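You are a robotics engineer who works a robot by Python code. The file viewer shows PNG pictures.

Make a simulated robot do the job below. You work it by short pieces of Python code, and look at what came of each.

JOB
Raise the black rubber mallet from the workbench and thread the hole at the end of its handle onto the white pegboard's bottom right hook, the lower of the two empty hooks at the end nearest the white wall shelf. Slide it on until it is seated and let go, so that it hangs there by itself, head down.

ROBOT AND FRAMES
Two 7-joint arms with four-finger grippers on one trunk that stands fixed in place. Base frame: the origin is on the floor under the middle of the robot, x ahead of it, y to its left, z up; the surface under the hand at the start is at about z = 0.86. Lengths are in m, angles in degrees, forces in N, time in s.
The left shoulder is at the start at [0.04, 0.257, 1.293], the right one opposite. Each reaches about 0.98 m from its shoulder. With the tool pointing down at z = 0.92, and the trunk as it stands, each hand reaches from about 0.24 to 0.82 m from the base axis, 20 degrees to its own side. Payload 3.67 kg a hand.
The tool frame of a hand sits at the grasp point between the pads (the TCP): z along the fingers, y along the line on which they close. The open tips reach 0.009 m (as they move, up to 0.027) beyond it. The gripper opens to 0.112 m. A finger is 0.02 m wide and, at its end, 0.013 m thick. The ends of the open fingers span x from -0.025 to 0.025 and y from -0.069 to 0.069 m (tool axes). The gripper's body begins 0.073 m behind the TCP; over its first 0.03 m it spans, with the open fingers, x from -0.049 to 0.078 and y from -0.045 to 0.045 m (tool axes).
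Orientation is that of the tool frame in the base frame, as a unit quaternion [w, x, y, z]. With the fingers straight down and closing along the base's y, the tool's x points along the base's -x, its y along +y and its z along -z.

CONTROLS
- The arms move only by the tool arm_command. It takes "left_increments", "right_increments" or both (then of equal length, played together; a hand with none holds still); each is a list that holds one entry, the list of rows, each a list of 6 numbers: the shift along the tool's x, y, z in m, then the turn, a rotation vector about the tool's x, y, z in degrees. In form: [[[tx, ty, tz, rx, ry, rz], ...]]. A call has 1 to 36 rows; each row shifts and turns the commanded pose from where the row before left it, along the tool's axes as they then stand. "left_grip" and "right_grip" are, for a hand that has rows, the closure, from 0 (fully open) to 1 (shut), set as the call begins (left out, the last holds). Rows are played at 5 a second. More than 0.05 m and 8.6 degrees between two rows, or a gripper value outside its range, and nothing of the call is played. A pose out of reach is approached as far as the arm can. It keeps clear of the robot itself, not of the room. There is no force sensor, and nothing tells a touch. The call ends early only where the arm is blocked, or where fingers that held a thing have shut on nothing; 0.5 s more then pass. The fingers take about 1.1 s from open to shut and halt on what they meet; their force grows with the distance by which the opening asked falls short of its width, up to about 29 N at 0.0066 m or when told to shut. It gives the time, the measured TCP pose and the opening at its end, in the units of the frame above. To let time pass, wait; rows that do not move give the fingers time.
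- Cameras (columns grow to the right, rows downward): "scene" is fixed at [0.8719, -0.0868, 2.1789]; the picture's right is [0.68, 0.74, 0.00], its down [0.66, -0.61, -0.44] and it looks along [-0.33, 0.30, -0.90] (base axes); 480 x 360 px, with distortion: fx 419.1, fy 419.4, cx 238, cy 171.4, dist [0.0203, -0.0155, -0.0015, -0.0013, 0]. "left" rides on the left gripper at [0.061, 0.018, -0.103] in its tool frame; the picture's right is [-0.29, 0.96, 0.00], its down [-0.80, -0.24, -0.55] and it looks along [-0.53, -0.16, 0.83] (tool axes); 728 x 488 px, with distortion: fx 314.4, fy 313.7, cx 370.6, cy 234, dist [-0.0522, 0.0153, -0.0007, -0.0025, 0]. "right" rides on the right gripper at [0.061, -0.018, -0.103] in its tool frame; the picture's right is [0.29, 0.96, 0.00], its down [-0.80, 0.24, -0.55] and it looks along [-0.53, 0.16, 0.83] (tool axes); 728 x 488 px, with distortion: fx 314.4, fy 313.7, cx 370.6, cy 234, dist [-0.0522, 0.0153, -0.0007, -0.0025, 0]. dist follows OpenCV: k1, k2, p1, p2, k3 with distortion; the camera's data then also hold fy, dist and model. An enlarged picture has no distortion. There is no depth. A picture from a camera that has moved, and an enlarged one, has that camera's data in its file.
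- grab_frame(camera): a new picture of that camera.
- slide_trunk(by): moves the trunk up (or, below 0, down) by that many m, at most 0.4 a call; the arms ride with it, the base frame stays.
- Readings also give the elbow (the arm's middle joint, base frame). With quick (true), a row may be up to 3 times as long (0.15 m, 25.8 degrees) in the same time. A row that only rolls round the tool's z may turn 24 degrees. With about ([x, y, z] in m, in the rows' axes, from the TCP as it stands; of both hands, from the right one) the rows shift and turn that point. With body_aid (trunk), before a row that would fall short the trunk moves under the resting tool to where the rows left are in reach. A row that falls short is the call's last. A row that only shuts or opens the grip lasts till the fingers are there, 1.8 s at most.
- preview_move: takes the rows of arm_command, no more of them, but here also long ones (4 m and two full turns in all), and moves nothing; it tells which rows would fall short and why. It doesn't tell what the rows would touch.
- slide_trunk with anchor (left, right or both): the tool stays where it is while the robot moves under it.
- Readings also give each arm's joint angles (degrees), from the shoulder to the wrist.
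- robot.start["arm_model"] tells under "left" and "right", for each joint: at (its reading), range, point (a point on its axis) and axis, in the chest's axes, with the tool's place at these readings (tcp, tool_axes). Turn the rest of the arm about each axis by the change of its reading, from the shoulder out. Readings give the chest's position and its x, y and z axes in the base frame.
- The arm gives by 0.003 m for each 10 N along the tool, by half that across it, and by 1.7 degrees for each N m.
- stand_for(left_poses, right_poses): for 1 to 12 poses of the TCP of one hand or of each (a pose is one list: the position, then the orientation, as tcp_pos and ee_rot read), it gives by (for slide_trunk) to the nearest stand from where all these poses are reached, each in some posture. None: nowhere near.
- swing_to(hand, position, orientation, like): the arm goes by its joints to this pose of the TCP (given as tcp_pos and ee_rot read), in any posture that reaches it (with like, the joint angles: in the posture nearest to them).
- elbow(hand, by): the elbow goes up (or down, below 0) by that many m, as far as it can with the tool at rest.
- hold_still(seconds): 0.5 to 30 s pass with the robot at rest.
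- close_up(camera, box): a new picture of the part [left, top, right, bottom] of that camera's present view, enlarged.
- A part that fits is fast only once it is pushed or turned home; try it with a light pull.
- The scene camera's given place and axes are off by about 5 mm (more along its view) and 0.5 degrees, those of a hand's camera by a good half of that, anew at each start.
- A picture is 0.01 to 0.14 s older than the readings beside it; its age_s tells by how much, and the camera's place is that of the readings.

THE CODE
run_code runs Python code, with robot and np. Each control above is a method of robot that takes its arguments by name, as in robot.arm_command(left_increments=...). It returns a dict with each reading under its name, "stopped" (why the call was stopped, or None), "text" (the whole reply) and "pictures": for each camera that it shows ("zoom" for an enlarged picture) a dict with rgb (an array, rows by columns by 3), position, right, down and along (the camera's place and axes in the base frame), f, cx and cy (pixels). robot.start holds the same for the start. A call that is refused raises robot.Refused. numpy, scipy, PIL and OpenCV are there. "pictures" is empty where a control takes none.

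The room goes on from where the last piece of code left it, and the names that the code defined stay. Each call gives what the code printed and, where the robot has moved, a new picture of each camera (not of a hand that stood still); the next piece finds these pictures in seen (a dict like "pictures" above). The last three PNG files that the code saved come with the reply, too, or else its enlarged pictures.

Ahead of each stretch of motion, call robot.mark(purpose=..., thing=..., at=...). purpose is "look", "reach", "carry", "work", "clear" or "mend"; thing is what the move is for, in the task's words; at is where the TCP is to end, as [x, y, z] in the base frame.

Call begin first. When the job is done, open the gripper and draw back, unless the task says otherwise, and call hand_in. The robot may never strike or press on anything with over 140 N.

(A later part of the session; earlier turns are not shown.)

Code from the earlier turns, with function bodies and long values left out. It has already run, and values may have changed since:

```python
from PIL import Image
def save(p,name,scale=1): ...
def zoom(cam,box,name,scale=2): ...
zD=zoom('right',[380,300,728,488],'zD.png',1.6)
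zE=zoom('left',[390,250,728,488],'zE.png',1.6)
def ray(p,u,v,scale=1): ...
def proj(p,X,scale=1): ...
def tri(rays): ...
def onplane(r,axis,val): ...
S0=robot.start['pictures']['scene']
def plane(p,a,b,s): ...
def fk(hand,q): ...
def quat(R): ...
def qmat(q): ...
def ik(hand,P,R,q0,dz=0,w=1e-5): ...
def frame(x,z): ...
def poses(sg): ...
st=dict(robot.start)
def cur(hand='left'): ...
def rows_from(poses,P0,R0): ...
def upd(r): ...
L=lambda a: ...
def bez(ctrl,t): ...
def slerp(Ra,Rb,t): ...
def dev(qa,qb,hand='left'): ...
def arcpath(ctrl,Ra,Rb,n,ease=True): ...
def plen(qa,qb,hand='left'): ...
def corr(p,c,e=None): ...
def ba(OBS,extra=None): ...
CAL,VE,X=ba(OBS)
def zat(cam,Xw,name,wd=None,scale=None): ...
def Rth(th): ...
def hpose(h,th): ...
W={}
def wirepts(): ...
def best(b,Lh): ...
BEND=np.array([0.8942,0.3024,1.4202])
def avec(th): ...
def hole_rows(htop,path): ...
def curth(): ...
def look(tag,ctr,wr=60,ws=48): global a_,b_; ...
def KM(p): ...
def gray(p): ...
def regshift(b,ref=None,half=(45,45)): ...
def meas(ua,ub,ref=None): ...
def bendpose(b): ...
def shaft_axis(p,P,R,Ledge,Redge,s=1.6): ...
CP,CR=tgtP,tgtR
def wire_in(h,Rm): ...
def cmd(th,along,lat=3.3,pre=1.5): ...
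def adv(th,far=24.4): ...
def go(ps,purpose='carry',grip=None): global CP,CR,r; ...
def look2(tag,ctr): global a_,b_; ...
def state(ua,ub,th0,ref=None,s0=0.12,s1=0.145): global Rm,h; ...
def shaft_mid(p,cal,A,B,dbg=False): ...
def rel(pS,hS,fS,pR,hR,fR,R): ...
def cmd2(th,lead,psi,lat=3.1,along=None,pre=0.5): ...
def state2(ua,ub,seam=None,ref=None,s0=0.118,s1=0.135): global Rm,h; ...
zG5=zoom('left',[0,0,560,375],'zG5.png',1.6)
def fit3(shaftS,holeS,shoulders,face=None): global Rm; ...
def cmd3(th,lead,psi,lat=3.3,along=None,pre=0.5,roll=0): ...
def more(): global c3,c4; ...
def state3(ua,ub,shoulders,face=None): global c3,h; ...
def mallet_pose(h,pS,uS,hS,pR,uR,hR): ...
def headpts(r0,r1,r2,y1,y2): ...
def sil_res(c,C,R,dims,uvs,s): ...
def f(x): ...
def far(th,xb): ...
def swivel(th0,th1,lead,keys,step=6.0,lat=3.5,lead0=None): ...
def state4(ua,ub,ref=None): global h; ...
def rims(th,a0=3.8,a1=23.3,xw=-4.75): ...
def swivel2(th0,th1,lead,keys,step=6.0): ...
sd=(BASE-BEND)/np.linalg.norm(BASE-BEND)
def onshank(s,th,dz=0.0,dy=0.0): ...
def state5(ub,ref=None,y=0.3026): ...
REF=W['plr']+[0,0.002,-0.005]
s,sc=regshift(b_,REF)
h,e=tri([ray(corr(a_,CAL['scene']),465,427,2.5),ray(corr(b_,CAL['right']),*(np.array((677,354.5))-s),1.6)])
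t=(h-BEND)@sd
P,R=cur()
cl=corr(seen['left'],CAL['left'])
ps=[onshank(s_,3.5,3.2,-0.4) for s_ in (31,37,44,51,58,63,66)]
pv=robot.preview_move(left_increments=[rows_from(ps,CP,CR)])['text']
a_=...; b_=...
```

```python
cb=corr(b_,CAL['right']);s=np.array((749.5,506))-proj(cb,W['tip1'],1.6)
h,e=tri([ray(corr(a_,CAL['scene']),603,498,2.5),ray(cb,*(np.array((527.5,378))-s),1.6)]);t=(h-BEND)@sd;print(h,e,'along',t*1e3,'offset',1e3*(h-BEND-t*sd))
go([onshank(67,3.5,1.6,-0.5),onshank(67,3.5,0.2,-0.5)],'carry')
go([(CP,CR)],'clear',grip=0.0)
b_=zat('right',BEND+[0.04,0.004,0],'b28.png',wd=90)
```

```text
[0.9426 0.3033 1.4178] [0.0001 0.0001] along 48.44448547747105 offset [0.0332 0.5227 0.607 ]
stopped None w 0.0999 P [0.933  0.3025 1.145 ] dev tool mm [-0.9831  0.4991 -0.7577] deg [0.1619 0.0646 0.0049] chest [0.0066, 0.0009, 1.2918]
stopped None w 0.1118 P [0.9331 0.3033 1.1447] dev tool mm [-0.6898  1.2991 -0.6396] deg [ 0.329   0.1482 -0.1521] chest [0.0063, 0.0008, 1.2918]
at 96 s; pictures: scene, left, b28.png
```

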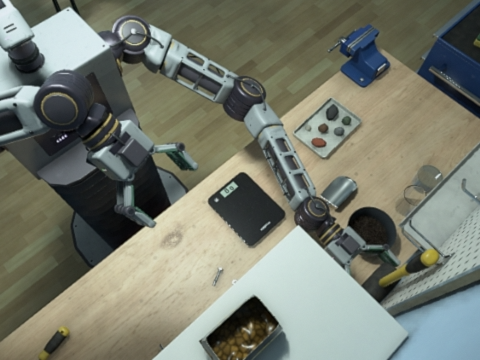

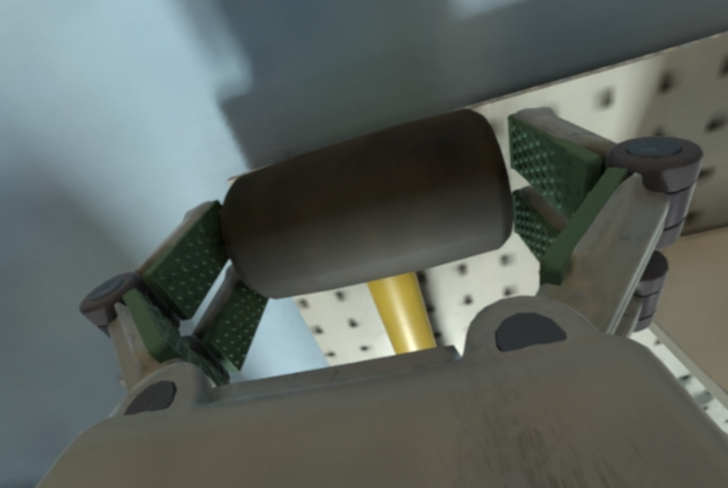

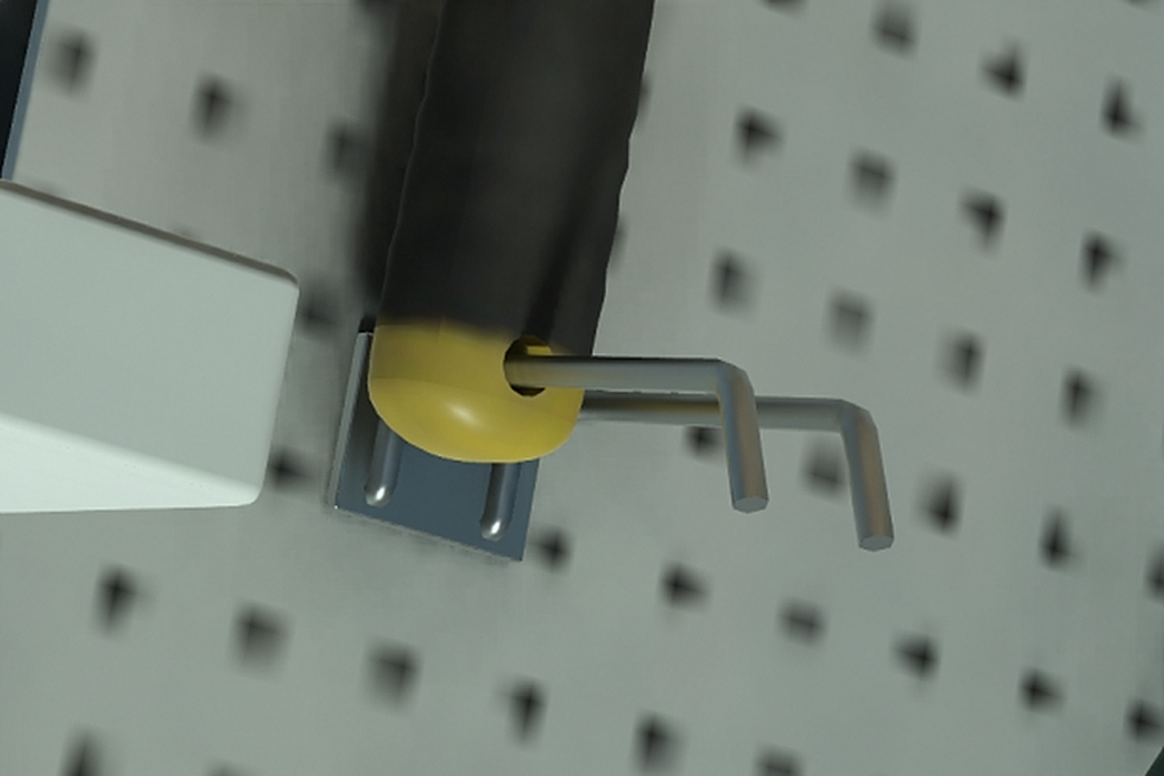

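```python
T=CP+[-0.16,0,0.01]
ps=arcpath([CP,T],CR,CR,8)[0]
pv=robot.preview_move(left_increments=[rows_from(ps,CP,CR)])['text'];print(pv)
if pv.startswith('every'):
    go(ps,'clear');print(st['left_elbow'])
    b_=zat('right',BEND+[0.04,0.004,0],'b29.png',wd=90)
    c6=zat('right',np.array([0.95,0.3,1.28]),'c6.png',wd=330)
    sN=robot.grab_frame(camera='scene')['pictures']['scene']
    Image.fromarray(np.hstack([S0['rgb'],sN['rgb']]).astype(np.uint8)).resize((1728,648),Image.LANCZOS).save('cmp.png')
```

```text
every row is in reach
stopped None w 0.1118 P [0.7732 0.3017 1.1535] dev tool mm [ 0.5019 -0.3009 -0.4665] deg [ 0.329   0.1482 -0.1521] chest [0.0051, 0.0012, 1.2927]
[0.2128, 0.5314, 1.1541]
at 98 s; pictures: scene, left, b29.png, c6.png, cmp.png
```

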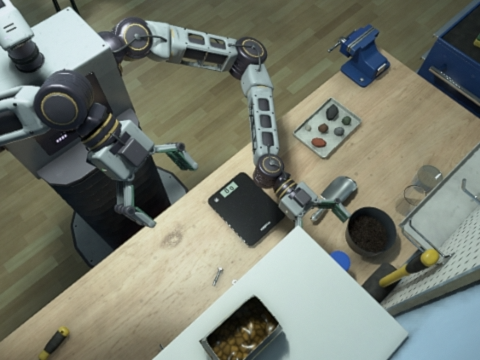

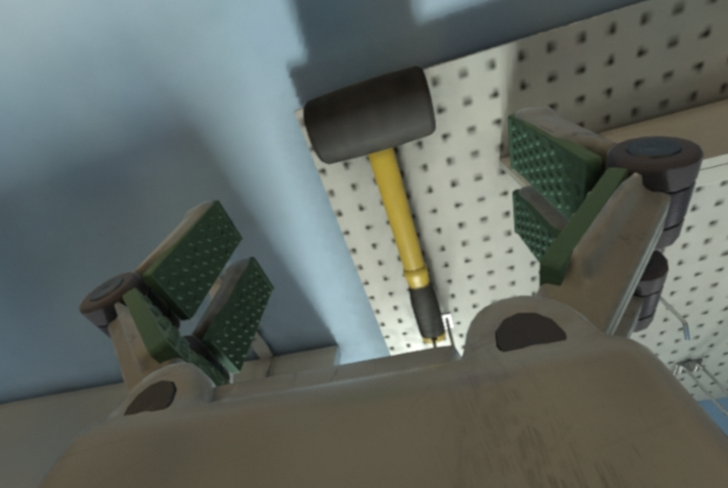

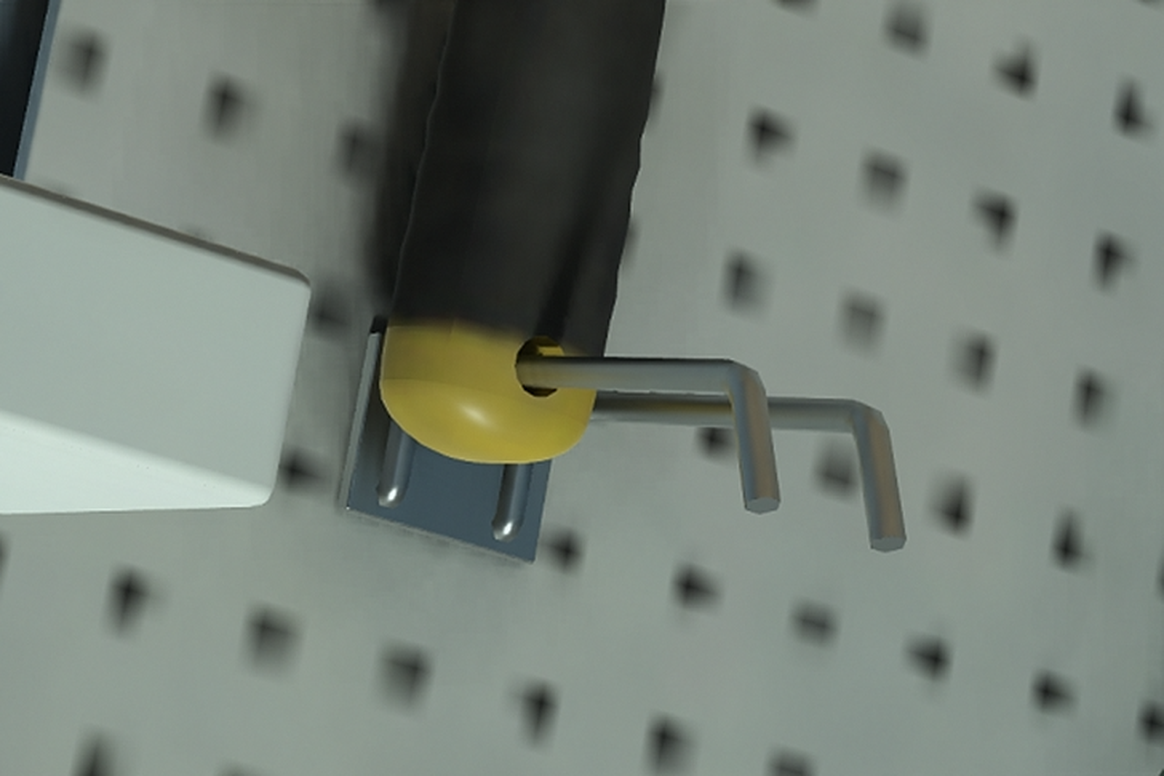

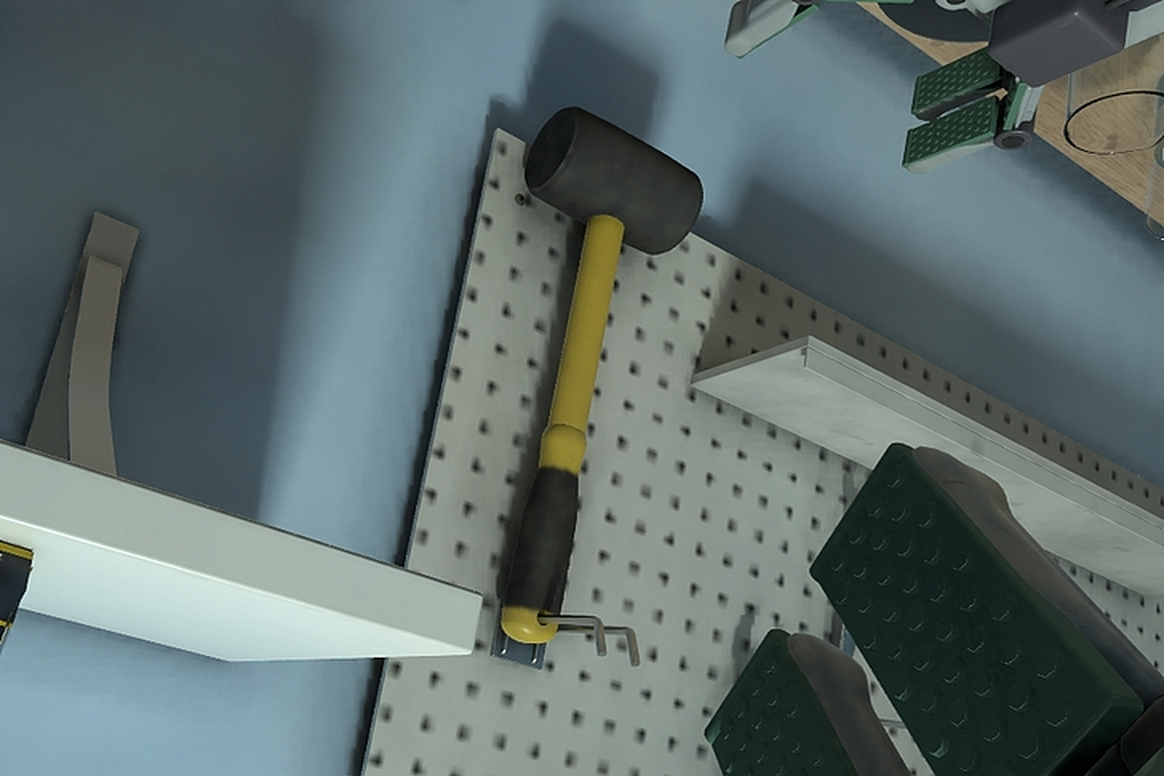

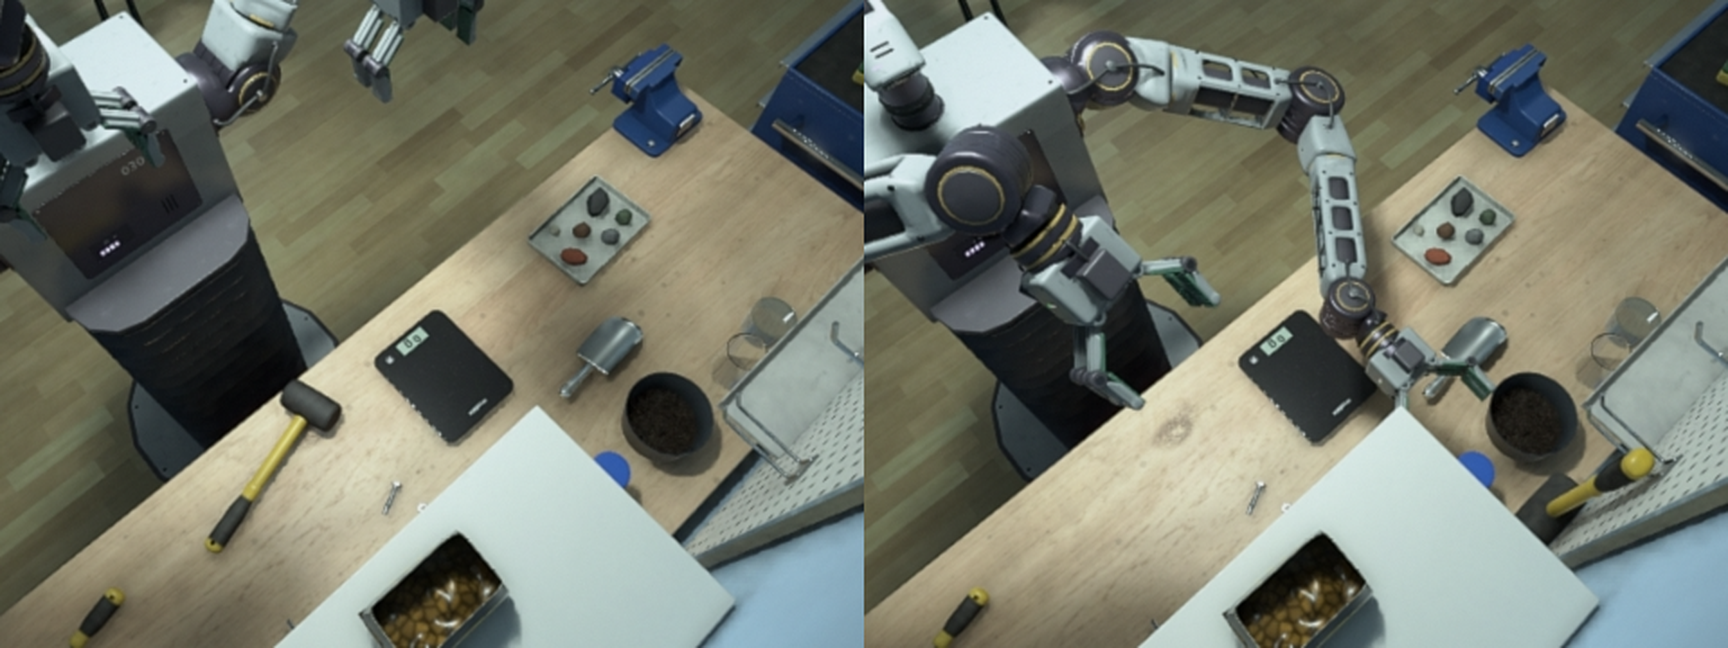

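Request:
hand_in()

```text
Handed in.
```

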